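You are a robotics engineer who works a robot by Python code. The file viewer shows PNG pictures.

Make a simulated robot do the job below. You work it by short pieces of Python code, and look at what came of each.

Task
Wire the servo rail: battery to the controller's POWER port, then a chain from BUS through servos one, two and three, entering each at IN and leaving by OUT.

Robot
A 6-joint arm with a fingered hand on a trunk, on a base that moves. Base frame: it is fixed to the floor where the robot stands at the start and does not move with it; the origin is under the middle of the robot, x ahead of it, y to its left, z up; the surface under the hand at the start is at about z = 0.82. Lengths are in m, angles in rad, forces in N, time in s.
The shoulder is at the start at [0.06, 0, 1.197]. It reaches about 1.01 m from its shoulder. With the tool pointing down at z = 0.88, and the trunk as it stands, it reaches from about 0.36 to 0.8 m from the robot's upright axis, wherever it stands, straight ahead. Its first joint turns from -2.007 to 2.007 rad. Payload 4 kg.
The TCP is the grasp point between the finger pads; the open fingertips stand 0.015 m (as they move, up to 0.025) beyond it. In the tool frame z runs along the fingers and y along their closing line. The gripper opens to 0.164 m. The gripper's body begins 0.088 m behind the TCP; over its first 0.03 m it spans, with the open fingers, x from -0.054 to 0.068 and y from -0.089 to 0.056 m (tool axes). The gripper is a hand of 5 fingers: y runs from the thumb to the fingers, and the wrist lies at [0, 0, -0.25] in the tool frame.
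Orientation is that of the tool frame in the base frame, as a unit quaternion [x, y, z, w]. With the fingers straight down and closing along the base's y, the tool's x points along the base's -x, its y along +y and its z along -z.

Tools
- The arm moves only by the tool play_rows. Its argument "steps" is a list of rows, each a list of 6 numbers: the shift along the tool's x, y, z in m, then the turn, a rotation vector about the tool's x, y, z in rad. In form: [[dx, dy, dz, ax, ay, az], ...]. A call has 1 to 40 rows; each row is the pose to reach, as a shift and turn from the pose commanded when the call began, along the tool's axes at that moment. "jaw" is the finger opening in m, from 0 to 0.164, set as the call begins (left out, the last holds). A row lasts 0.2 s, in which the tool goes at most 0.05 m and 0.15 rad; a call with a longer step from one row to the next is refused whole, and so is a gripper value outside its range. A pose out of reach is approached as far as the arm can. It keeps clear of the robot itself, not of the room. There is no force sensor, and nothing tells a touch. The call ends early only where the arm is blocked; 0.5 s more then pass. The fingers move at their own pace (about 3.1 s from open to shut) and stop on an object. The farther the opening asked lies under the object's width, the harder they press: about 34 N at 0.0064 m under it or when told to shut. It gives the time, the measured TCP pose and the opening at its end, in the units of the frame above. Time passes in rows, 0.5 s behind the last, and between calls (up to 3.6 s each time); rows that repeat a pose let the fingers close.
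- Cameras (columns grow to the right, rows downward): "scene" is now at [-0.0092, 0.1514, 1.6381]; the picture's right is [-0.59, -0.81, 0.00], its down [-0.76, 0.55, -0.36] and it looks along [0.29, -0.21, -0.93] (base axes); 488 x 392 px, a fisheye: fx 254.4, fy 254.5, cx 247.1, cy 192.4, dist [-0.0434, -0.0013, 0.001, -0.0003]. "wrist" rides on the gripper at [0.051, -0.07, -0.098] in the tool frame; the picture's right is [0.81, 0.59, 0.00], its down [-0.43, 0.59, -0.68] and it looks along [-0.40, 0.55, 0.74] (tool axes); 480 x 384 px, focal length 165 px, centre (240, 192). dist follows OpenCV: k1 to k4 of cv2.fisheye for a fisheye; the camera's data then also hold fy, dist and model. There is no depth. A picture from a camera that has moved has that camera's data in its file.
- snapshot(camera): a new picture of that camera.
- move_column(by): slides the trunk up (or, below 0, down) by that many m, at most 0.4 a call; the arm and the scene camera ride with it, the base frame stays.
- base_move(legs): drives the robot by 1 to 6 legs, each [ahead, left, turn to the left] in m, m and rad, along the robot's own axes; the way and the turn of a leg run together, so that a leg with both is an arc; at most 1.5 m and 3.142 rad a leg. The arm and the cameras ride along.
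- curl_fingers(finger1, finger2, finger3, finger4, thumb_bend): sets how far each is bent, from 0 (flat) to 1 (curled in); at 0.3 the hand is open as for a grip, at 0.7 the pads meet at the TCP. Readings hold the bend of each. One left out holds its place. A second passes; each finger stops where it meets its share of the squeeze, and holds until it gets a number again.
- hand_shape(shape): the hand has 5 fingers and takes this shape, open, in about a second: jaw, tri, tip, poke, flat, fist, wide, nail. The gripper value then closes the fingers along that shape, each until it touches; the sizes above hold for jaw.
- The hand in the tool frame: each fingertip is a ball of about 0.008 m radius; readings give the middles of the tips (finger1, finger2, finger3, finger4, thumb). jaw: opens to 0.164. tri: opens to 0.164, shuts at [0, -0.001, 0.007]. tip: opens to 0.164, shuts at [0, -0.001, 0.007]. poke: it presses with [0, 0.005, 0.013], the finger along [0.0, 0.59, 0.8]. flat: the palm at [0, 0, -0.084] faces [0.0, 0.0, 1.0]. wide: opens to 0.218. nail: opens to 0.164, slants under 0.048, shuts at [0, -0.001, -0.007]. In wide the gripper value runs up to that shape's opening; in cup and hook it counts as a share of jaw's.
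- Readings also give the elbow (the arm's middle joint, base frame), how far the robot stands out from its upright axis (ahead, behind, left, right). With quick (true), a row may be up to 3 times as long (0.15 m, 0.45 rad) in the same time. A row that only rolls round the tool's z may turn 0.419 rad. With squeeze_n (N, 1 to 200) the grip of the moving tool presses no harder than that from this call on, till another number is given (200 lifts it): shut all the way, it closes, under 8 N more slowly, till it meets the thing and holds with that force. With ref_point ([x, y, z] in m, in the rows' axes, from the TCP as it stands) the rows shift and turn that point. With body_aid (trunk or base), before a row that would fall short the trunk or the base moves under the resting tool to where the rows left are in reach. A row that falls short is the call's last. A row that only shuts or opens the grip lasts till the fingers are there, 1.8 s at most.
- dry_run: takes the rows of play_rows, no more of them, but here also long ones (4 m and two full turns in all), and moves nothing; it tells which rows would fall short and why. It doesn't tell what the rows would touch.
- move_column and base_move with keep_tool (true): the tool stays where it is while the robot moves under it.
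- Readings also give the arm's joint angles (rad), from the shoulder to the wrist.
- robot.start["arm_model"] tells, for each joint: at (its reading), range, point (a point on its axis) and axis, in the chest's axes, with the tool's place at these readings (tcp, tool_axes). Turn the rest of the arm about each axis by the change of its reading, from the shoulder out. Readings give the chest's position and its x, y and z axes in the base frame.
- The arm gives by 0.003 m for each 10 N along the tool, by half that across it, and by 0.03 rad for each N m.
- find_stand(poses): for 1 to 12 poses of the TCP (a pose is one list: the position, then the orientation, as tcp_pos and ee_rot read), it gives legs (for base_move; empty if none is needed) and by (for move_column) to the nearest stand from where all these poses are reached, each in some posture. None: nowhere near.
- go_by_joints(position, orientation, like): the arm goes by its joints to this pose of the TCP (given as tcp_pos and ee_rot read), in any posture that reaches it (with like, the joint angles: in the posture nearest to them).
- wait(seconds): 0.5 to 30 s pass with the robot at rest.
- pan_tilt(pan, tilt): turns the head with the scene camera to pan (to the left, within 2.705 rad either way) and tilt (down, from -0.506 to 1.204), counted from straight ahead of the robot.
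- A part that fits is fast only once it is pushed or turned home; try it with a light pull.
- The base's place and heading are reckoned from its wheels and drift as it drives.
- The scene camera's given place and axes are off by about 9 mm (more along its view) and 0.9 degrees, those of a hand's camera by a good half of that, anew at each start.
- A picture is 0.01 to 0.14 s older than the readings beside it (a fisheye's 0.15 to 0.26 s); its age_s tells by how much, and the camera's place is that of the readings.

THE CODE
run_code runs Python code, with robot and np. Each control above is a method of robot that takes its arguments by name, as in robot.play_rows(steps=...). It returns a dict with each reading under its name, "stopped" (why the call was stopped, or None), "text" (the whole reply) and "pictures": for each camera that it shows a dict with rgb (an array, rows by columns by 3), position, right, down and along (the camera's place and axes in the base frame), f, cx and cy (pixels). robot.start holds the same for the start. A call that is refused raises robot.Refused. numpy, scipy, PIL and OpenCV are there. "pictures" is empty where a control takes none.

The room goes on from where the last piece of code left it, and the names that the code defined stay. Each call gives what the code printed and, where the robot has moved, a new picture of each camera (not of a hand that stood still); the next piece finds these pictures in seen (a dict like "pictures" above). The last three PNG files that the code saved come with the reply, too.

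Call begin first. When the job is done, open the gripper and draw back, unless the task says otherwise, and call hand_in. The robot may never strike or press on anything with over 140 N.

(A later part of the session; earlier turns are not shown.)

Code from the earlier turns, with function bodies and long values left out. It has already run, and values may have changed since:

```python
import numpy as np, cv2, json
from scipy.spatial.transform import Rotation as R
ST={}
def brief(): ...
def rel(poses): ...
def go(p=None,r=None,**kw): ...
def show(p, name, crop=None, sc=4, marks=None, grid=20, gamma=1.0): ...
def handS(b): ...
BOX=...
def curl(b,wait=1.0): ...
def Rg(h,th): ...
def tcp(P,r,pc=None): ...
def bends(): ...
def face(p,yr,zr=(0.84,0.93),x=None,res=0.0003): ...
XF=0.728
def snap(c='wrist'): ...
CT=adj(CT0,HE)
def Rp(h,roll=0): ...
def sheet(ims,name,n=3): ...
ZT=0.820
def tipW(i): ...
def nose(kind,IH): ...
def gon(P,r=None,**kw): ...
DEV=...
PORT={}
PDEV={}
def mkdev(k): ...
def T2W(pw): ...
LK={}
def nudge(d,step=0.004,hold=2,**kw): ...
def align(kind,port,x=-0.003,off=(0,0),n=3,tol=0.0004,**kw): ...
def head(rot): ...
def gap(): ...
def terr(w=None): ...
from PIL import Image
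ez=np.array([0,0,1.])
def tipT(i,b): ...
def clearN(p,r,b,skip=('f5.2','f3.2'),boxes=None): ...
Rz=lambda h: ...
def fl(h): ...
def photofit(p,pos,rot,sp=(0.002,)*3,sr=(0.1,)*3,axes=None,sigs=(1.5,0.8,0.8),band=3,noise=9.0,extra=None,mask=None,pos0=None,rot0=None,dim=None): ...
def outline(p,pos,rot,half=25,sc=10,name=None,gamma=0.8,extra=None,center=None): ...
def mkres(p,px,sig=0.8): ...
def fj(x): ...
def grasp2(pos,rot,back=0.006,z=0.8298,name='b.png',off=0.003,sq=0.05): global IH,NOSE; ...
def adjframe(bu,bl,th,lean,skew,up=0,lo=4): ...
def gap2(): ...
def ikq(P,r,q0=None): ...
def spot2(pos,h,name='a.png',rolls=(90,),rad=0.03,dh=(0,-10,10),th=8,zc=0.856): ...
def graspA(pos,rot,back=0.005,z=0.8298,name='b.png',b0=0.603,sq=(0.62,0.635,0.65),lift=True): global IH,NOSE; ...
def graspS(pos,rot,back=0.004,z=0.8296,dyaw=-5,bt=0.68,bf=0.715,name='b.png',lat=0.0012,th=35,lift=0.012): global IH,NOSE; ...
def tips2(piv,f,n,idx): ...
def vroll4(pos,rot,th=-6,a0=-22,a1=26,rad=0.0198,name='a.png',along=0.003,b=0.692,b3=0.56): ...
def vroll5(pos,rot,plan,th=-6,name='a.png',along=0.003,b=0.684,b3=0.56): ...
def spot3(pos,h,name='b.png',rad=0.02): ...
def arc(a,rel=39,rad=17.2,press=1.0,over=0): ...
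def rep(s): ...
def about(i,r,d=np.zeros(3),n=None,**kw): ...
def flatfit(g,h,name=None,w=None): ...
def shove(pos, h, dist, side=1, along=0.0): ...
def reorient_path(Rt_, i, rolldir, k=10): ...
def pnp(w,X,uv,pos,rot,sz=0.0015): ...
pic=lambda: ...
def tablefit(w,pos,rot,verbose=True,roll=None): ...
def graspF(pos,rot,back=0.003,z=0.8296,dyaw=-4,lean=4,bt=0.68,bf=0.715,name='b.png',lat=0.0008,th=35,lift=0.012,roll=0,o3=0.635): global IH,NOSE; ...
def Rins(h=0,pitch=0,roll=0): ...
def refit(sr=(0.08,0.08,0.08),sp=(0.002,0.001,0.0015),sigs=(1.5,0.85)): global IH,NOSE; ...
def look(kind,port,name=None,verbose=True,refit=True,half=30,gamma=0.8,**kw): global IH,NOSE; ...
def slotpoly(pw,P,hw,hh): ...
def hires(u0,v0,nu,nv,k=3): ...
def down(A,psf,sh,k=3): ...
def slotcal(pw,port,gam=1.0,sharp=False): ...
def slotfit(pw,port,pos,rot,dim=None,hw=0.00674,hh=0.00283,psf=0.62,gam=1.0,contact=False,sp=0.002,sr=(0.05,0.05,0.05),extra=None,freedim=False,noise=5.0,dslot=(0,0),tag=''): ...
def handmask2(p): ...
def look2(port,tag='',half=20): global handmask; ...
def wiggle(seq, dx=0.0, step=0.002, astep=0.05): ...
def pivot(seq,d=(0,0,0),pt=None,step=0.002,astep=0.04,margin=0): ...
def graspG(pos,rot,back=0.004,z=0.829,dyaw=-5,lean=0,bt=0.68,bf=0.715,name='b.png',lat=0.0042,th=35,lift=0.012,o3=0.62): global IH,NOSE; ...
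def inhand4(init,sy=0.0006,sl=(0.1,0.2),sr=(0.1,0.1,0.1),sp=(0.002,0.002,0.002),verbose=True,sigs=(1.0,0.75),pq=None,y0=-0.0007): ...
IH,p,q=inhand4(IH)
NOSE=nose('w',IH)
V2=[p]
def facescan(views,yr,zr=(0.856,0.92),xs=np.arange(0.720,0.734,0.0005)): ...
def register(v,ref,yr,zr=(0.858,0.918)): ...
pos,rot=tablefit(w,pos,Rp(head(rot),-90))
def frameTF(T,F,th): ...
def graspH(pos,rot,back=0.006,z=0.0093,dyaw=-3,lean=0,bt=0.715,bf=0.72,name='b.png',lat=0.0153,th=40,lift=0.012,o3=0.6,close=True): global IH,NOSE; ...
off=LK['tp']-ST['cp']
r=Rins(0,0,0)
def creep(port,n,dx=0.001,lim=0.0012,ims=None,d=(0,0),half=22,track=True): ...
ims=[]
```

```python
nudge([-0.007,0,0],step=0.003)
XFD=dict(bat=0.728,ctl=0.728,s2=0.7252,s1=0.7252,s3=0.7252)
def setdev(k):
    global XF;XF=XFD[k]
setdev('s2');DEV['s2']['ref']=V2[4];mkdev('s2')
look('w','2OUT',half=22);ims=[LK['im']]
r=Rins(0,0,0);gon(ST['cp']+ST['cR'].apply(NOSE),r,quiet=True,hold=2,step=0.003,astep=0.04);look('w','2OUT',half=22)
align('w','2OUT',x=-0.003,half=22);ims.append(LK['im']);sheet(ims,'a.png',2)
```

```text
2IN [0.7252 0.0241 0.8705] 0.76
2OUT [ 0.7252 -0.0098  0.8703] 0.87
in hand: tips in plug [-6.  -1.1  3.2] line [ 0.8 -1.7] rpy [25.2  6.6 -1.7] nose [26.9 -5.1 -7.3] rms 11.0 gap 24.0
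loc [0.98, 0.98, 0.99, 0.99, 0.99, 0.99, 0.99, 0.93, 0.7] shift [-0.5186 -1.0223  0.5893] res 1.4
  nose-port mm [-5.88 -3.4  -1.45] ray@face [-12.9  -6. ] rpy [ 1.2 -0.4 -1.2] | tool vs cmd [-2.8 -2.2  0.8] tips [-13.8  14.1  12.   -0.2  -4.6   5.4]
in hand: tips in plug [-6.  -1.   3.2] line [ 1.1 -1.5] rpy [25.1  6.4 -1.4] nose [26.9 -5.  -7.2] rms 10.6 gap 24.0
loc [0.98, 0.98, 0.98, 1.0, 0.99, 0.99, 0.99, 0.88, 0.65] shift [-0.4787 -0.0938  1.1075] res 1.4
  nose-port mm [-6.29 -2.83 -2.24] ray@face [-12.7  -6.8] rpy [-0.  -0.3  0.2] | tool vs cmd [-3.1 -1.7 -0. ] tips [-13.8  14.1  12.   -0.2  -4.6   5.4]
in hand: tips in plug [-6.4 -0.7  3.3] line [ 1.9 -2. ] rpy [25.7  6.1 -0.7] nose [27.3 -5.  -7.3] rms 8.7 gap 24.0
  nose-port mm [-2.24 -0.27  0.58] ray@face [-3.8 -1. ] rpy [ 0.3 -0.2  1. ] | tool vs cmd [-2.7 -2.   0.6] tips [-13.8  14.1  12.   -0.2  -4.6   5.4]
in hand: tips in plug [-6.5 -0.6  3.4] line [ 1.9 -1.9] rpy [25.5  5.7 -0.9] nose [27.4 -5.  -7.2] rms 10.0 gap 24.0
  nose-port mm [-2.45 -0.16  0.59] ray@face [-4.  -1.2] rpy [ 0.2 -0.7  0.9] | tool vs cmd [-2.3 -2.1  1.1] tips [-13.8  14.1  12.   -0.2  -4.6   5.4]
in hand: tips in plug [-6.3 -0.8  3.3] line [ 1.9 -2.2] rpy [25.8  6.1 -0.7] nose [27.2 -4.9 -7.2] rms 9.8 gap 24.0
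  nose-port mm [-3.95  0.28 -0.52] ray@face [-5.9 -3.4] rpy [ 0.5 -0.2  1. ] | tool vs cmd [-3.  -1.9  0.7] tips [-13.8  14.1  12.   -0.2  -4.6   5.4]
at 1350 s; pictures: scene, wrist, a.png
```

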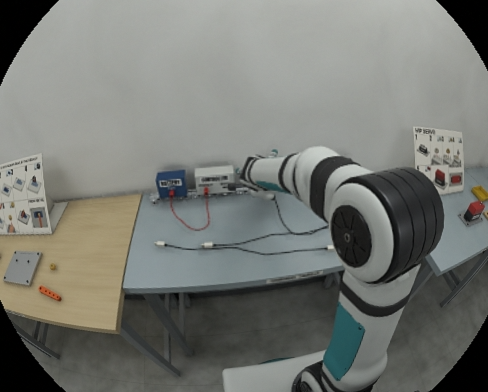

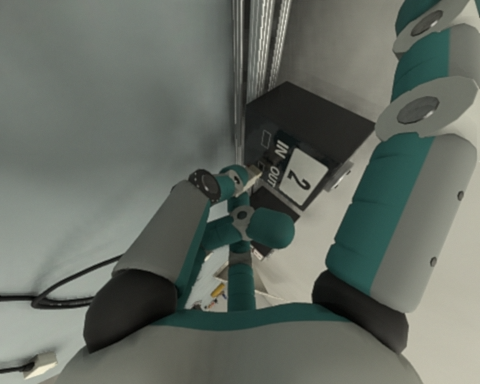

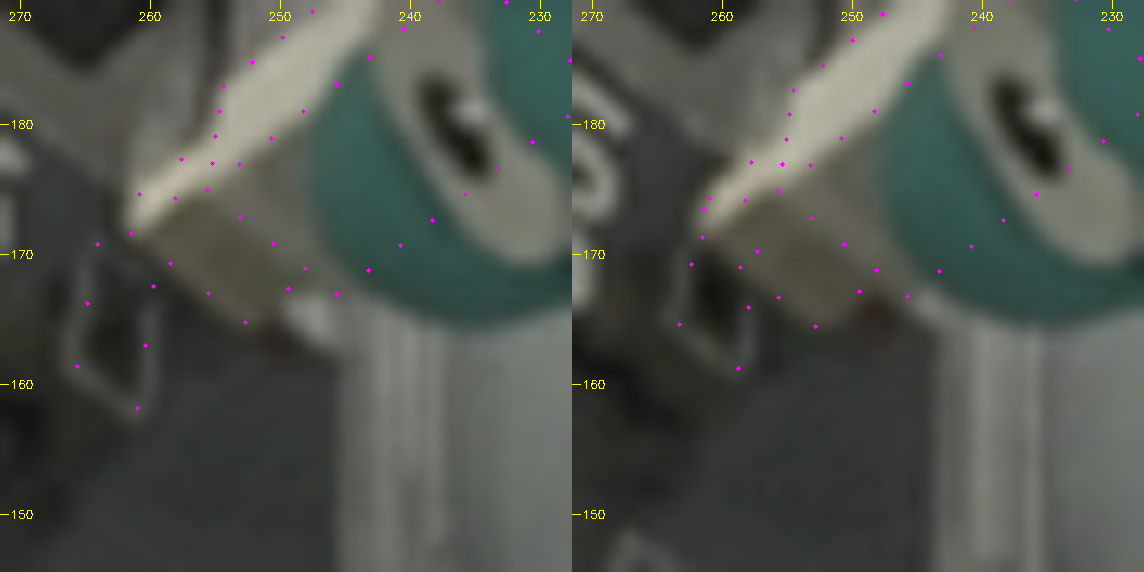

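```python
ims=[];creep('2OUT',8,ims=ims,d=(0,0.0002));sheet(ims[-6:],'a.png',3)
```

```text
in hand: tips in plug [-6.3 -0.7  3.3] line [ 1.7 -2.2] rpy [25.9  6.1 -0.8] nose [27.2 -5.  -7.3] rms 10.1 gap 24.0
  nose-port mm [-2.76 -0.05 -0.5 ] ray@face [-4.4 -2.5] rpy [ 0.5 -0.2  0.8] | tool vs cmd [-2.8 -2.   0.4] tips [-13.8  14.1  12.   -0.2  -4.6   5.4]
in hand: tips in plug [-6.5 -0.7  3.3] line [ 1.2 -2.5] rpy [26.1  6.8 -1.2] nose [27.3 -5.1 -7.6] rms 8.9 gap 24.0
  nose-port mm [-1.83 -0.46 -0.74] ray@face [-3.3 -2.1] rpy [0.7 0.2 0.2] | tool vs cmd [-3.1 -2.2 -0.1] tips [-13.8  14.1  12.   -0.2  -4.6   5.4]
in hand: tips in plug [-6.5 -0.7  3.4] line [ 1.5 -2. ] rpy [25.8  7.  -0.6] nose [27.3 -4.9 -7.8] rms 9.9 gap 24.0
  nose-port mm [-0.94 -0.35  0.34] ray@face [-1.8 -0.3] rpy [0.4 0.8 0.6] | tool vs cmd [-3.2 -2.4  0.9] tips [-13.8  14.1  12.   -0.2  -4.6   5.4]
in hand: tips in plug [-6.3 -0.8  3.1] line [ 2.3 -0.8] rpy [27.2  7.7 -2.1] nose [26.5 -5.7 -8.5] rms 10.7 gap 25.0
  nose-port mm [-0.84 -0.6   0.12] ray@face [-1.9 -0.5] rpy [ 2.   0.8 -1.1] | tool vs cmd [-3.3 -1.6  1.1] tips [-15.6  13.8  12.4  -0.2  -4.6   5.4]
in hand: tips in plug [-6.3 -0.7  3.3] line [ 0.8 -0.5] rpy [26.8  9.3 -3.1] nose [26.3 -6.1 -9.4] rms 9.7 gap 25.0
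  nose-port mm [-0.43 -1.41 -0.26] ray@face [-2.1 -0.6] rpy [ 1.8  1.8 -2.7] | tool vs cmd [-3.8 -1.6  1.3] tips [-15.6  13.8  12.4  -0.2  -4.6   5.4]
shifted [-0.6 -2.1 -1.5]
at 1354 s; pictures: scene, wrist, a.png
```

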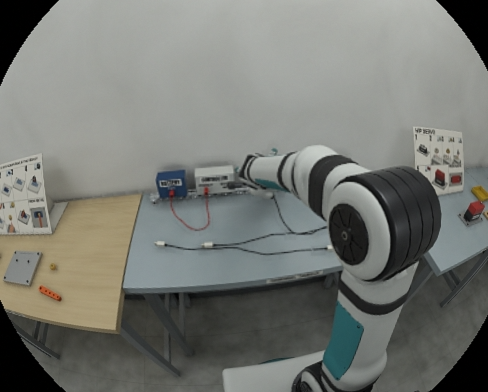

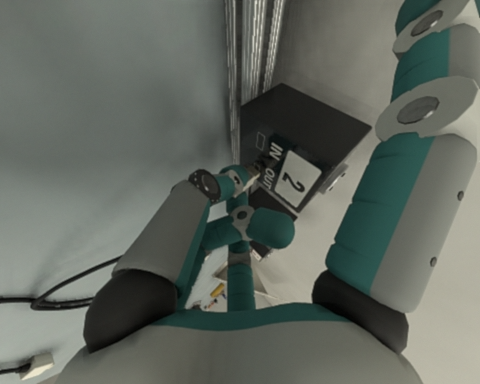

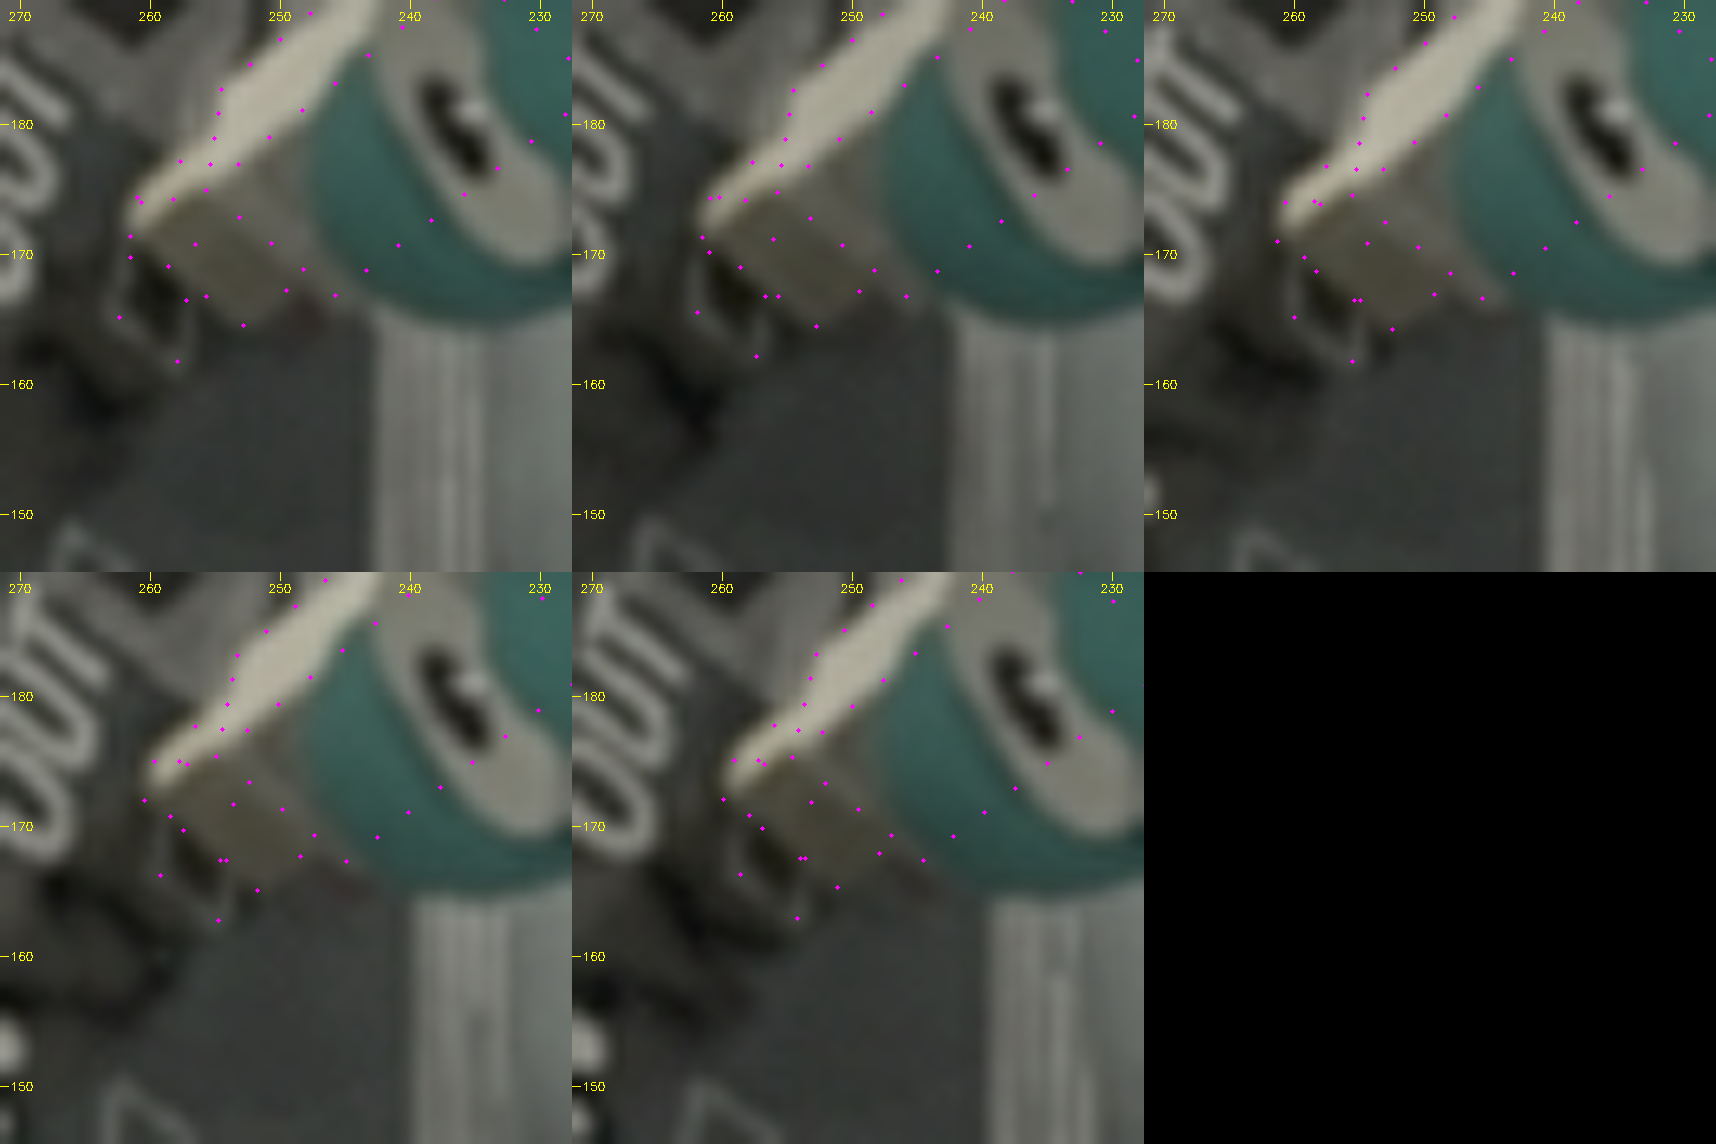

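```python
nudge([-0.0055,0,0],step=0.003);look('w','2OUT',half=22,verbose=False)
e=LK['e'];nudge([0,0.0017-e[1],0.0006-e[2]]);look('w','2OUT',half=22,verbose=False)
ims=[];creep('2OUT',8,ims=ims,d=(0.0017,0.0006));sheet(ims[-3:],'a.png',3)
```

```text
in hand: tips in plug [-7.6 -0.6  3.7] line [ 1.  -0.6] rpy [25.8  8.3 -3.5] nose [27.6 -6.7 -9.5] rms 10.9 gap 25.6
  nose-port mm [-3.18 -1.87 -0.06] ray@face [-6.9 -2.4] rpy [ 0.8  0.6 -2.5] | tool vs cmd [-2.4 -1.6  1.2] tips [-15.8  14.5  12.2  -0.2  -4.6   5.4]
in hand: tips in plug [-7.4 -0.6  3.7] line [ 1.9 -0.9] rpy [26.1  7.6 -2.8] nose [27.4 -6.3 -9.1] rms 10.7 gap 25.6
  nose-port mm [-4.46  1.55 -0.02] ray@face [-5.5 -3.3] rpy [ 1.   0.4 -1.6] | tool vs cmd [-3.5 -2.2  0.4] tips [-15.8  14.5  12.2  -0.2  -4.6   5.4]
in hand: tips in plug [-7.3 -0.5  3.6] line [ 2.7 -0.5] rpy [25.9  7.5 -2. ] nose [27.3 -6.1 -8.9] rms 10.1 gap 25.6
  nose-port mm [-2.86  1.58  0.89] ray@face [-2.9 -1.2] rpy [ 0.7  0.6 -0.8] | tool vs cmd [-2.8 -2.6  1. ] tips [-15.8  14.5  12.2  -0.2  -4.6   5.4]
in hand: tips in plug [-7.4 -0.5  3.4] line [ 2.7 -0.6] rpy [26.   7.9 -1.8] nose [27.4 -6.1 -9. ] rms 9.1 gap 25.6
  nose-port mm [-1.96  1.45  0.77] ray@face [-1.6 -0.7] rpy [ 0.7  1.  -0.8] | tool vs cmd [-3.  -2.8  1.1] tips [-15.8  14.5  12.2  -0.2  -4.6   5.4]
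in hand: tips in plug [-7.1 -0.5  3.5] line [ 4.2 -0.3] rpy [25.7  6.6 -0.8] nose [27.2 -5.6 -8.4] rms 9.9 gap 25.6
  nose-port mm [-1.38  3.    1.01] ray@face [ 0.8 -0. ] rpy [0.4 0.3 0.7] | tool vs cmd [-3.1 -2.   1.1] tips [-15.8  14.5  12.2  -0.2  -4.6   5.4]
in hand: tips in plug [-7.  -0.5  3.5] line [ 3.  -0.7] rpy [26.2  7.9 -1.4] nose [27.  -5.8 -9. ] rms 9.0 gap 25.6
  nose-port mm [-0.24  2.34  0.63] ray@face [1.9 0.5] rpy [ 0.9  1.2 -0.5] | tool vs cmd [-2.8 -2.2  1.1] tips [-15.8  14.5  12.2  -0.2  -4.6   5.4]
in hand: tips in plug [-6.8 -0.1  3.1] line [3.8 0.3] rpy [26.3  8.7 -2.2] nose [26.5 -5.8 -8.9] rms 9.7 gap 23.6
  nose-port mm [-0.62  2.99  0.36] ray@face [ 2.  -0.1] rpy [ 1.   1.5 -1.6] | tool vs cmd [-3.7 -1.6  0.8] tips [-15.3  12.5  11.5  -0.2  -4.6   5.4]
in hand: tips in plug [-6.9 -0.4  3.1] line [1.1 1. ] rpy [25.4 11.  -4.1] nose [26.3 -6.3 -9.9] rms 11.4 gap 23.6
  nose-port mm [-0.22  2.1  -0.08] ray@face [ 1.7 -0.2] rpy [ 0.4  2.9 -4.2] | tool vs cmd [-4.2 -1.5  1.1] tips [-15.3  12.5  11.5  -0.2  -4.6   5.4]
in hand: tips in plug [-6.9 -0.5  3.3] line [ 1.8 -0.2] rpy [25.9 12.1 -4.2] nose [ 25.9  -6.5 -10.5] rms 11.5 gap 24.2
  nose-port mm [-0.14  1.58 -0.32] ray@face [ 1.4 -0.4] rpy [ 0.9  3.9 -4.9] | tool vs cmd [-4.8 -1.5  1.4] tips [-15.9  12.9  11.1  -0.2  -4.6   5.4]
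shifted [-1.3 -0.9 -1.3]
at 1360 s; pictures: scene, wrist, a.png
```

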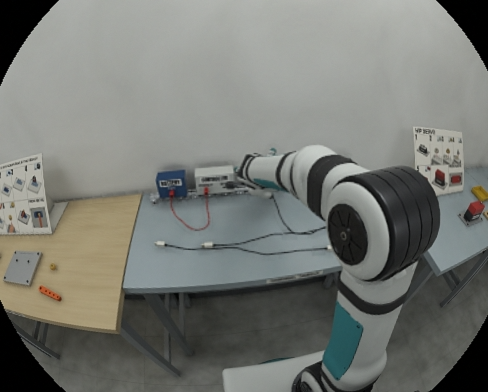

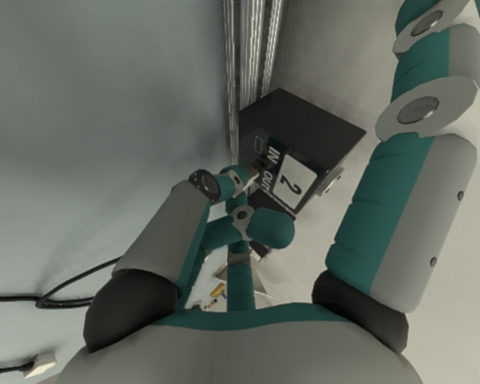

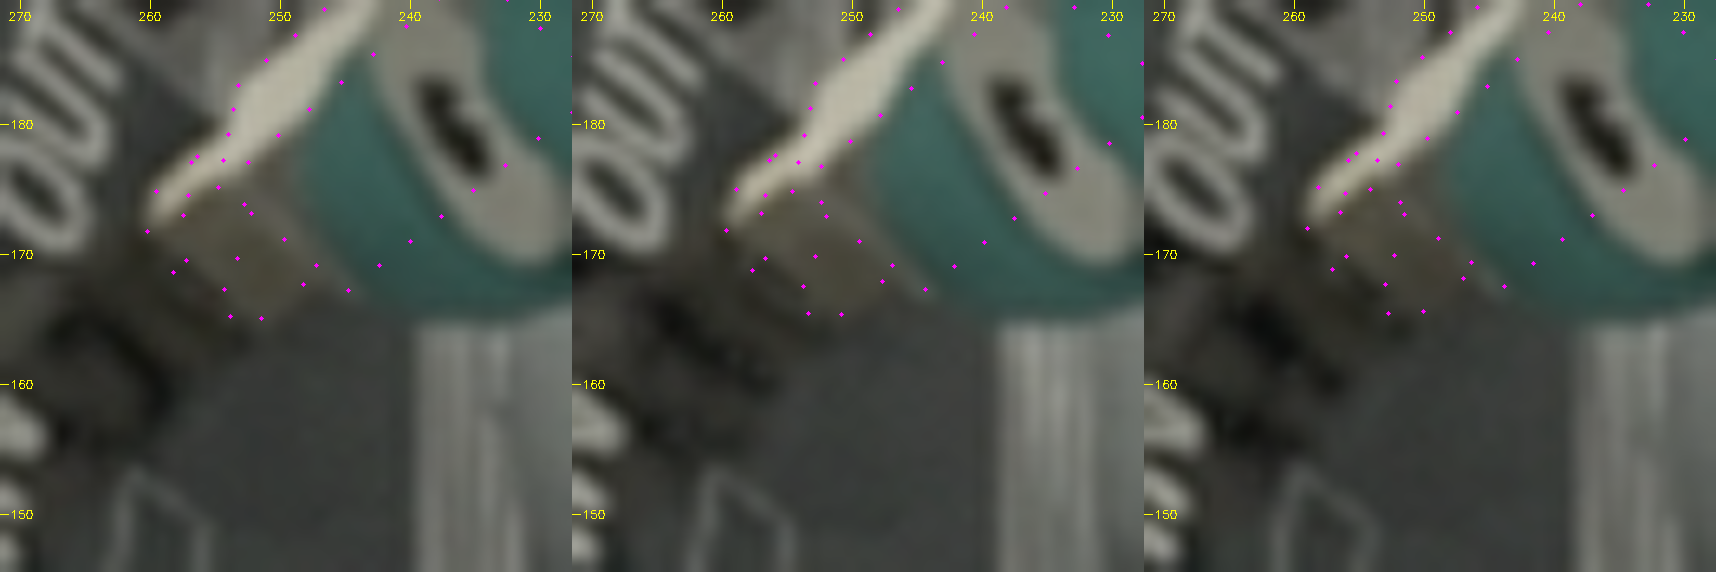

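```python
nudge([-0.0065,0,0],step=0.003);look('w','2OUT',half=22,verbose=False)
r=Rins(0,0,0);e=LK['e'];gon(ST['cp']+ST['cR'].apply(NOSE)+[0,0.0005-e[1],0.0005-e[2]],r,quiet=True,hold=2,step=0.003,astep=0.04);look('w','2OUT',half=22,verbose=False)
ims=[];creep('2OUT',8,ims=ims,d=(0.0005,0.0005),lim=0.001);sheet(ims[-3:],'a.png',3)
```

```text
in hand: tips in plug [-6.9 -0.6  2.9] line [-0.9  1.6] rpy [25.8 11.  -4. ] nose [ 26.7  -6.5 -10.2] rms 10.0 gap 24.3
  nose-port mm [-2.87  0.45 -0.46] ray@face [-4.2 -2.6] rpy [ 0.9  2.9 -4.1] | tool vs cmd [-1.8 -3.   0.8] tips [-15.4  13.   12.6  -0.2  -4.6   5.4]
Traceback (most recent call last):
  File "code201", line 2, in <module>
    r=Rins(0,0,0);e=LK['e'];gon(ST['cp']+ST['cR'].apply(NOSE)+[0,0.0005-e[1],0.0005-e[2]],r,quiet=True,hold=2,step=0.003,astep=0.04);look('w','2OUT',half=22,verbose=False)
                            ~~~^^^^^^^^^^^^^^^^^^^^^^^^^^^^^^^^^^^^^^^^^^^^^^^^^^^^^^^^^^^^^^^^^^^^^^^^^^^^^^^^^^^^^^^^^^^^^^^^^^^^^
  File "code33", line 5, in gon
    return go(tcp(P,r,NOSE),r,**kw)
  File "code4", line 48, in go
    return path([(ST['cp'] if p is None else p,ST['cR'] if r is None else r)],**kw)
  File "code23", line 5, in path
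    if c[0]<margin: raise RuntimeError('clearance %s'%(c,))
                    ^^^^^^^^^^^^^^^^^^^^^^^^^^^^^^^^^^^^^^^
RuntimeError: clearance (np.float64(3.0), 'ctl', 'f1.2')
at 1361 s; pictures: scene, wrist
```

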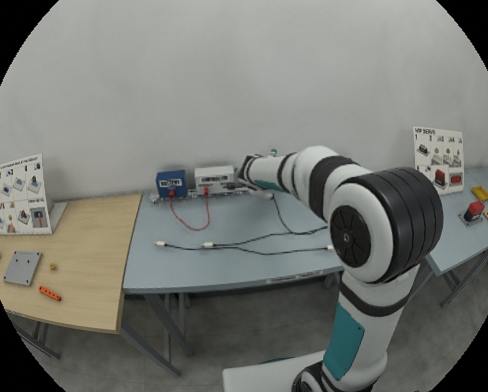

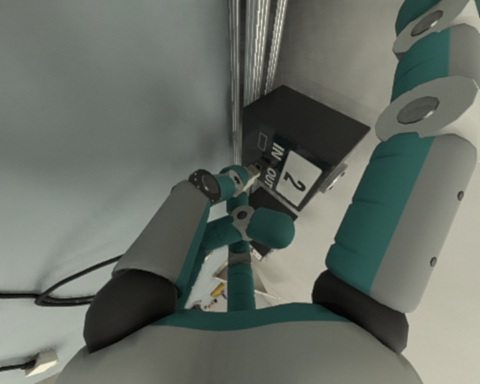

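```python
r=Rins(-2,0.5,1);gon(ST['cp']+ST['cR'].apply(NOSE)+[0,0.0005-e[1],0.0005-e[2]],r,quiet=True,hold=2,step=0.003,astep=0.04);look('w','2OUT',half=22,verbose=False)
ims=[];creep('2OUT',8,ims=ims,d=(0.0005,0.0005),lim=0.001);sheet(ims[-3:],'a.png',3)
```

```text
in hand: tips in plug [-7.1 -0.5  3. ] line [-0.6  2.9] rpy [24.5 10.5 -3.9] nose [ 26.9  -6.5 -10. ] rms 8.6 gap 24.3
  nose-port mm [-2.88  0.78 -0.34] ray@face [-3.4 -2.2] rpy [-0.4 -0.1 -1.7] | tool vs cmd [-2.  -2.8 -0.2] tips [-15.4  13.   12.6  -0.2  -4.6   5.4]
in hand: tips in plug [-6.9 -0.5  3.1] line [0.  2.7] rpy [24.8  9.7 -3.6] nose [26.8 -6.3 -9.8] rms 8.3 gap 24.3
  nose-port mm [-2.04  1.    0.83] ray@face [-1.9 -0.5] rpy [-0.1 -0.7 -1.1] | tool vs cmd [-2.1 -2.7  0.4] tips [-15.4  13.   12.6  -0.2  -4.6   5.4]
in hand: tips in plug [-6.8 -0.5  3.2] line [0.3 2.4] rpy [25.1  9.4 -3.5] nose [26.8 -6.2 -9.7] rms 8.0 gap 24.3
  nose-port mm [-1.3   1.01  0.81] ray@face [-0.8 -0. ] rpy [ 0.2 -0.9 -0.9] | tool vs cmd [-2.3 -2.6  0.6] tips [-15.4  13.   12.6  -0.2  -4.6   5.4]
in hand: tips in plug [-6.9 -0.6  3.2] line [-0.1  2.2] rpy [25.2  9.6 -3.7] nose [26.9 -6.3 -9.7] rms 7.8 gap 24.3
  nose-port mm [-0.52  0.92  0.8 ] ray@face [0.2 0.5] rpy [ 0.4 -0.8 -1.2] | tool vs cmd [-2.6 -2.6  0.6] tips [-15.4  13.   12.6  -0.2  -4.6   5.4]
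in hand: tips in plug [-6.7 -0.6  3. ] line [-0.5  2.2] rpy [25.3 10.6 -3.7] nose [ 26.5  -6.3 -10. ] rms 8.2 gap 24.3
  nose-port mm [-0.36  0.64  0.49] ray@face [0.1 0.3] rpy [ 0.4  0.2 -1.6] | tool vs cmd [-3.1 -2.7  0.6] tips [-15.4  13.   12.6  -0.2  -4.6   5.4]
in hand: tips in plug [-6.3 -0.4  2.7] line [-0.9  2.2] rpy [25.7 12.6 -4.1] nose [ 25.7  -6.6 -10.6] rms 7.6 gap 24.1
  nose-port mm [-0.34  0.7   0.27] ray@face [0.2 0. ] rpy [ 0.8  1.8 -2.8] | tool vs cmd [-3.4 -2.   0.9] tips [-15.6  12.6  12.4  -0.2  -4.6   5.4]
shifted [-1.1 -0.5 -0.7]
at 1366 s; pictures: scene, wrist, a.png
```

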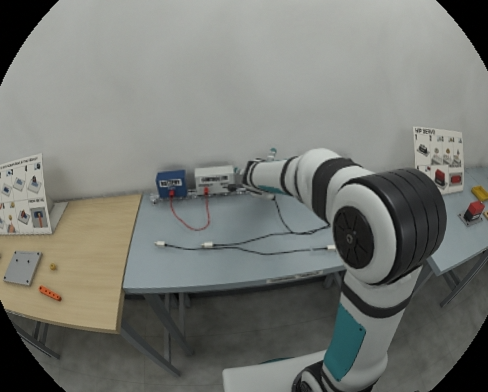

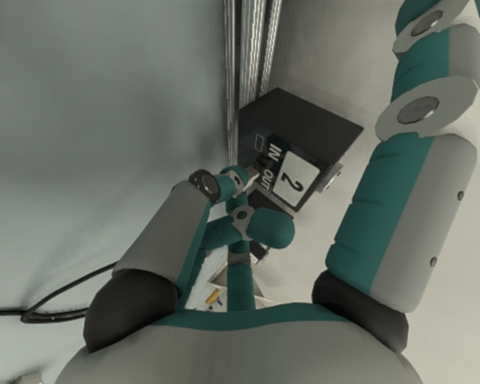

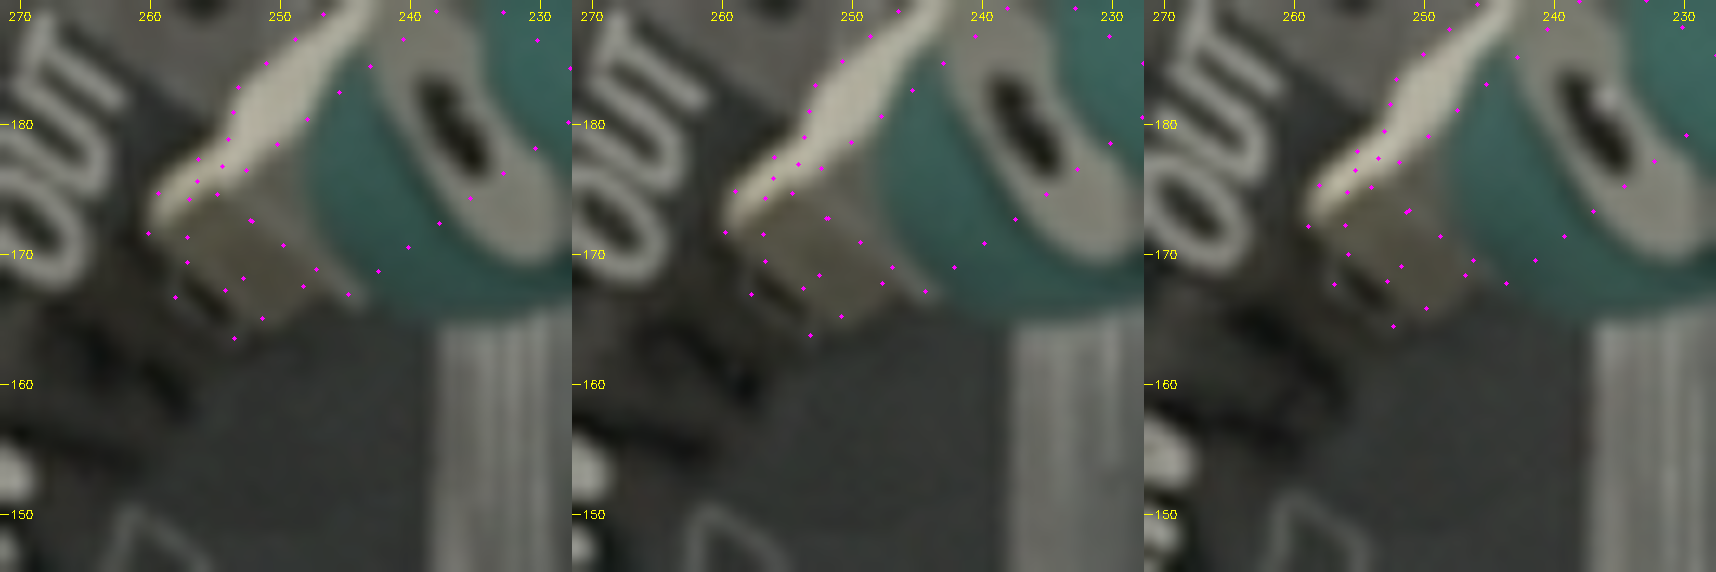

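```python
nudge([-0.012,0,0],step=0.003);look('w','2OUT',half=22,verbose=False)
XS=0.7252
for k in ('s1','s2','s3'): BOX[k][0][0]=0.7245
BOX['rail'][0][0]=0.727
B=bends();G=Rg(0,35);t=LK['q']['tips'];mid=(t[2]+t[4])/2
def ihof(e,lead=0.027): r_=G.inv()*R.from_euler('xyz',e,degrees=True);return (mid+r_.apply([lead-0.0208,0,-0.003]),r_)
for port in ('2OUT','2IN','BUS'):
  for ro in (25,35):
    for pi in (5,15,25,35):
        ih=ihof((ro,0,-3));yax=ih[1].apply([0,1,0]);rr=R.from_rotvec(yax*np.radians(pi));ih=(mid+rr.apply(ih[0]-mid),rr*ih[1])
        r=Rp(0,90)*ih[1].inv();p_=tcp(PORT[port]+[0.003,0,0],r,nose('w',ih));best=[]
        for b2 in (0.0,0.2,0.35,0.5):
            b=list(B);b[1]=b2;best.append((clearN(p_,r,b)[:3],b2))
        c,b2=max(best,key=lambda x:x[0][0][0]);print(port,ro,pi,b2,[(float(x[0]),x[1],x[2]) for x in c])
```

```text
in hand: tips in plug [-6.4 -0.6  3.6] line [ 0.1 -2.1] rpy [25.9  9.7 -4.2] nose [26.4 -6.  -9. ] rms 9.8 gap 23.1
  nose-port mm [-10.54   1.41   1.31] ray@face [-13.7  -5.5] rpy [ 1.1 -0.9 -1.6] | tool vs cmd [-2.  -2.6  0.6] tips [-14.1  12.9  11.1  -0.2  -4.6   5.4]
2OUT 25 5 0.5 [(6.3, 's1', 'f2.0'), (7.9, 'rail', 'f2.2'), (11.8, 'table', 'f3.0')]
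2OUT 25 15 0.5 [(7.9, 'rail', 'f2.2'), (11.8, 'table', 'f3.0'), (17.5, 's1', 'f2.1')]
2OUT 25 25 0.5 [(8.9, 'rail', 'f2.2'), (11.8, 'table', 'f3.0'), (26.3, 's2', 'f2.2')]
2OUT 25 35 0.5 [(11.8, 'table', 'f3.0'), (13.3, 'rail', 'f2.2'), (30.7, 's2', 'f2.2')]
2OUT 35 5 0.5 [(7.8, 's1', 'f2.0'), (13.8, 'rail', 'f2.2'), (17.3, 's2', 'f2.2')]
2OUT 35 15 0.5 [(13.8, 'rail', 'f2.2'), (18.2, 's1', 'f2.1'), (21.4, 'table', 'f3.0')]
2OUT 35 25 0.5 [(14.7, 'rail', 'f2.2'), (21.4, 'table', 'f3.0'), (27.0, 's2', 'f2.2')]
2OUT 35 35 0.5 [(18.3, 'rail', 'f2.2'), (21.4, 'table', 'f3.0'), (27.3, 's2', 'f5.1')]
2IN 25 5 0.35 [(-1.4, 'rail', 'f2.2'), (3.8, 's2', 'f2.2'), (12.0, 'table', 'f3.0')]
2IN 25 15 0.35 [(-1.4, 'rail', 'f2.2'), (12.0, 'table', 'f3.0'), (12.3, 's2', 'f2.2')]
2IN 25 25 0.35 [(-1.4, 'rail', 'f2.2'), (12.0, 'table', 'f3.0'), (18.8, 's2', 'f2.2')]
2IN 25 35 0.0 [(9.1, 'rail', 'f2.2'), (12.0, 'table', 'f3.0'), (18.3, 's1', 'f2.2')]
2IN 35 5 0.0 [(9.1, 'rail', 'f2.2'), (21.5, 'table', 'f3.0'), (22.2, 's1', 'f2.1')]
2IN 35 15 0.0 [(9.1, 'rail', 'f2.2'), (18.6, 's1', 'f2.1'), (21.5, 'table', 'f3.0')]
2IN 35 25 0.0 [(9.1, 'rail', 'f2.2'), (14.9, 's1', 'f2.2'), (21.5, 'table', 'f3.0')]
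2IN 35 35 0.0 [(17.2, 'rail', 'f2.2'), (17.5, 's1', 'f2.2'), (21.5, 'table', 'f3.0')]
BUS 25 5 0.5 [(-1.9, 'ctl', 'f2.2'), (0.1, 's2', 'f2.0'), (6.2, 'rail', 'f2.2')]
BUS 25 15 0.5 [(3.6, 'ctl', 'f2.2'), (6.2, 'rail', 'f2.2'), (10.1, 'table', 'f3.0')]
BUS 25 25 0.5 [(6.5, 'rail', 'f2.2'), (8.0, 'ctl', 'f2.2'), (10.1, 'table', 'f3.0')]
BUS 25 35 0.5 [(10.1, 'table', 'f3.0'), (10.2, 'rail', 'f2.2'), (13.7, 'ctl', 'f2.2')]
BUS 35 5 0.5 [(-1.1, 'ctl', 'f2.2'), (1.6, 's2', 'f2.0'), (12.1, 'rail', 'f2.2')]
BUS 35 15 0.5 [(4.3, 'ctl', 'f2.2'), (12.1, 'rail', 'f2.2'), (12.4, 's2', 'f2.1')]
BUS 35 25 0.5 [(8.8, 'ctl', 'f2.2'), (12.4, 'rail', 'f2.2'), (19.7, 'table', 'f3.0')]
BUS 35 35 0.5 [(14.5, 'ctl', 'f2.2'), (15.4, 'rail', 'f2.2'), (19.7, 'table', 'f3.0')]
at 1367 s; pictures: scene, wrist
```

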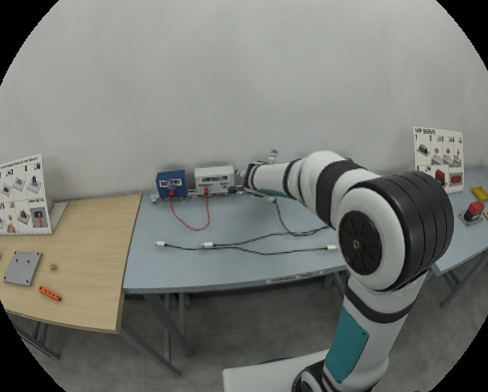

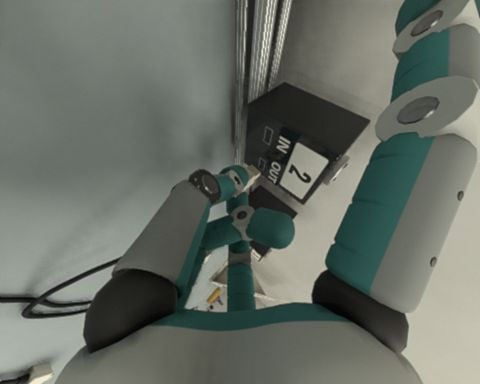

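```python
S_,N_=handS(B); print(sorted(set(N_)))
for port in ('BUS','2IN','2OUT','1IN','1OUT','3IN'):
    P=PORT[port].copy();P[0]=XFD[PDEV[port]];P[2]=0.869
    r=Rp(0,90)*IH[1].inv();p_=tcp(P+[0.004,0,0],r,NOSE);best=[]
    for b2 in (0.0,0.2,0.35,0.45,0.5,0.55,0.6):
        b=list(B);b[1]=b2;best.append((clearN(p_,r,b)[:3],b2))
    c,b2=max(best,key=lambda x:x[0][0][0]);print(port,b2,[(float(x[0]),x[1],x[2]) for x in c],[float(x[0][0][0]) for x in best])
    print('   ',robot.dry_run(steps=rel([(p_,r)]))['text'].split('\n')[0][:250])
print('wrist',p_+r.apply([0,0,-0.25])-P,'cam',p_+r.apply(CT['position'])-P)
```

```text
['cam', 'f1.0', 'f1.1', 'f1.2', 'f2.0', 'f2.1', 'f2.2', 'f3.0', 'f3.1', 'f3.2', 'f4.0', 'f4.1', 'f4.2', 'f5.0', 'f5.1', 'f5.2', 'palm', 'wrist']
BUS 0.45 [(2.0, 's2', 'f2.0'), (7.2, 'table', 'f3.0'), (7.4, 'rail', 'f2.2')] [-18.2, -8.9, -1.8, 2.0, 0.7, -7.2, -5.3]
    every row is in reach
2IN 0.35 [(2.6, 'rail', 'f2.2'), (7.2, 'table', 'f3.0'), (7.6, 's2', 'f2.2')] [-1.2, -0.2, 2.6, -7.3, -14.8, -11.7, -5.0]
    every row is in reach
2OUT 0.45 [(7.2, 'table', 'f3.0'), (7.4, 'rail', 'f2.2'), (7.5, 's1', 'f2.0')] [-13.4, -2.9, 2.6, 7.2, 7.2, 7.2, 3.7]
    every row is in reach
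1IN 0.35 [(2.6, 'rail', 'f2.2'), (7.2, 'table', 'f3.0'), (8.0, 's1', 'f2.2')] [-1.2, -0.2, 2.6, -7.0, -14.5, -11.7, -5.0]
    every row is in reach
1OUT 0.5 [(7.2, 'table', 'f3.0'), (7.4, 's3', 'f2.0'), (9.8, 'rail', 'f2.2')] [-14.7, -4.7, 2.6, 6.4, 7.2, 7.2, 3.5]
    every row is in reach
3IN 0.35 [(2.6, 'rail', 'f2.2'), (5.5, 's3', 'f2.2'), (7.2, 'table', 'f3.0')] [-1.2, -0.2, 2.6, -9.5, -17.0, -11.7, -5.0]
    every row is in reach
wrist [-0.2011 -0.174   0.0773] cam [-0.0823 -0.0529  0.1186]
at 1367 s; pictures: scene, wrist
```

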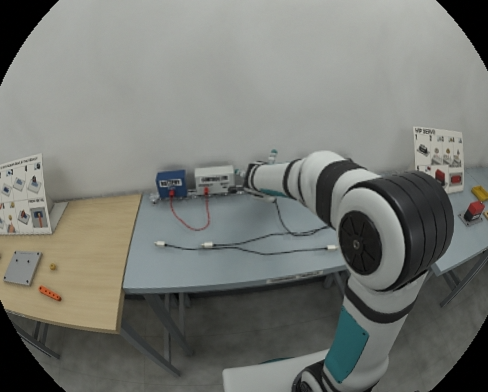

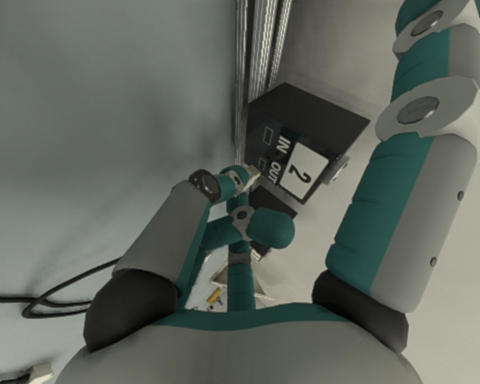

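```python
gon([0.655,-0.01,0.858],step=0.008,quiet=True,hold=1)
curl([None,0.47,None,None,None],1.0);IH,p,q=inhand4(IH);NOSE=nose('w',IH);print(ST['r']['bend'],q['tips'][[2,4]].ravel()*1000);ims=[outline(q,*IH,22,8)]
gon([0.66,-0.01,0.878],step=0.008,quiet=True)
for ro in (45,90):
    gon([0.665,-0.01,0.88],Rins(0,0,ro),astep=0.08,step=0.015,quiet=True,hold=2)
    IH,p,q=inhand4(IH);NOSE=nose('w',IH);ims.append(outline(q,*IH,22,8));print(q['tips'][[2,4]].ravel()*1000)
brief();sheet(ims,'a.png',3);show(p,'b.png',None,2)
```

```text
in hand: tips in plug [-5.4 -1.   3.3] line [ 3.3 -3.1] rpy [27.3  8.  -1.3] nose [25.6 -4.4 -7.6] rms 7.4 gap 23.1
[0.09, 0.39, 0.62, 1.0, 0.7] [-14.1  12.9  11.1  -0.2  -4.6   5.4]
in hand: tips in plug [-5.2 -1.   3.7] line [ 4.9 -4. ] rpy [28.1  5.7 -0.6] nose [25.5 -3.8 -6.9] rms 5.3 gap 23.1
[-14.1  12.9  11.1  -0.2  -4.6   5.4]
in hand: tips in plug [-6.  -1.3  4. ] line [ 2.5 -7.1] rpy [31.2  8.2 -3.8] nose [26.4 -5.3 -8.7] rms 9.4 gap 23.7
[-14.9  13.4  11.6  -0.2  -4.3   6.1]
t 1378.0 p [ 0.6366 -0.0198  0.8893] err [-0.0012 -0.0003  0.0003] rerr [-0.0023 -0.0033 -0.0051] w 0.1 stop None J [0.429, 0.244, 0.0, 2.056, 1.517, 1.079, 0.257]
at 1378 s; pictures: scene, wrist, a.png, b.png
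```

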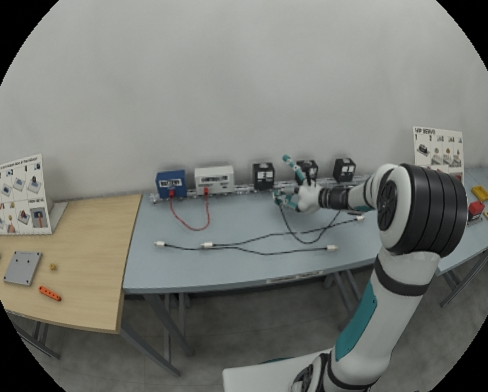

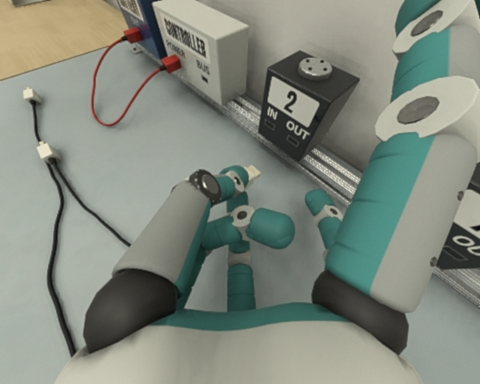

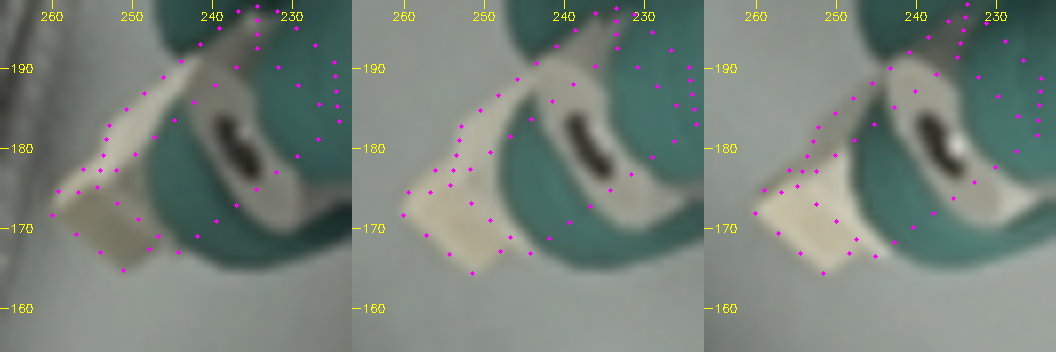

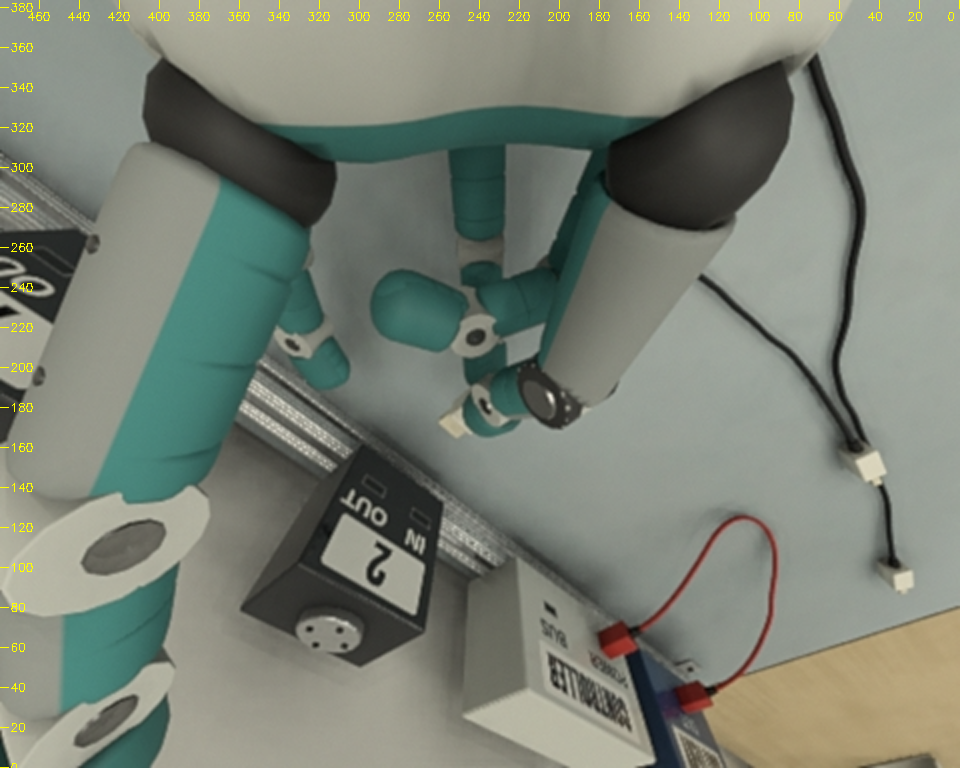

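```python
curl([None,0.48,None,None,None],0.5);print(ST['r']['bend'])
IH,p,q=inhand4(IH);NOSE=nose('w',IH);r=Rins(0,0,90)
print([clearN(tcp(PORT['2OUT']+[d,0,0],r,NOSE),r,bends())[:3] for d in (-0.02,0.005)])
gon(PORT['2OUT']+[-0.025,0,0.002],r,step=0.008,hold=3,quiet=True);look('w','2OUT',half=25);ims=[LK['im']];V25=LK['pw']
off=LK['tp']-ST['cp'];r=Rins(0,0,90)
gon(PORT['2OUT']+[-0.010,0,0]-off,r,step=0.004,hold=3,quiet=True);look('w','2OUT',half=25);ims.append(LK['im'])
sheet(ims,'a.png',2);Image.fromarray(np.hstack([face(w_,(-0.04,0.06),res=0.0002) for w_ in (V25,LK['pw'])])).save('b.png')
```

```text
[0.09, 0.48, 0.62, 1.0, 0.7]
in hand: tips in plug [-6.  -1.3  3.9] line [ 2.7 -7. ] rpy [31.1  8.2 -3.6] nose [26.4 -5.2 -8.7] rms 9.1 gap 23.7
[[(np.float64(13.2), 'table', 'f3.0'), (np.float64(17.2), 'rail', 'f2.2'), (np.float64(23.5), 's2', 'f2.2')], [(np.float64(6.5), 's1', 'f2.0'), (np.float64(13.2), 'table', 'f3.0'), (np.float64(13.3), 'rail', 'f2.2')]]
in hand: tips in plug [-5.9 -1.6  4. ] line [ 3.2 -8.3] rpy [32.5  8.3 -3. ] nose [26.3 -4.6 -8.5] rms 12.0 gap 23.7
loc [0.96, 0.96, 0.99, 1.0, 0.99, 0.99, 0.99, 0.89, 0.88] shift [-0.5253 -1.654  -0.1176] res 1.7
  nose-port mm [-27.69  -2.16   1.99] ray@face [ 12.3 -39.2] rpy [91.1 -0.6  0.2] | tool vs cmd [-2.6 -2.3 -0.6] tips [-14.9  13.4  11.6  -0.2  -4.3   6.1]
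in hand: tips in plug [-5.6 -1.4  4.2] line [ 3.9 -7.4] rpy [31.6  7.  -2.8] nose [26.1 -4.5 -8.2] rms 11.4 gap 23.7
loc [0.96, 0.96, 0.99, 1.0, 0.99, 1.0, 0.99, 0.84, 0.86] shift [ 0.0326 -1.413   1.523 ] res 1.8
  nose-port mm [-10.85   0.45  -0.47] ray@face [  5.8 -16.8] rpy [89.2 -1.2 -1.1] | tool vs cmd [-3.2 -1.6 -1.4] tips [-14.9  13.4  11.6  -0.2  -4.3   6.1]
at 1383 s; pictures: scene, wrist, a.png, b.png
```

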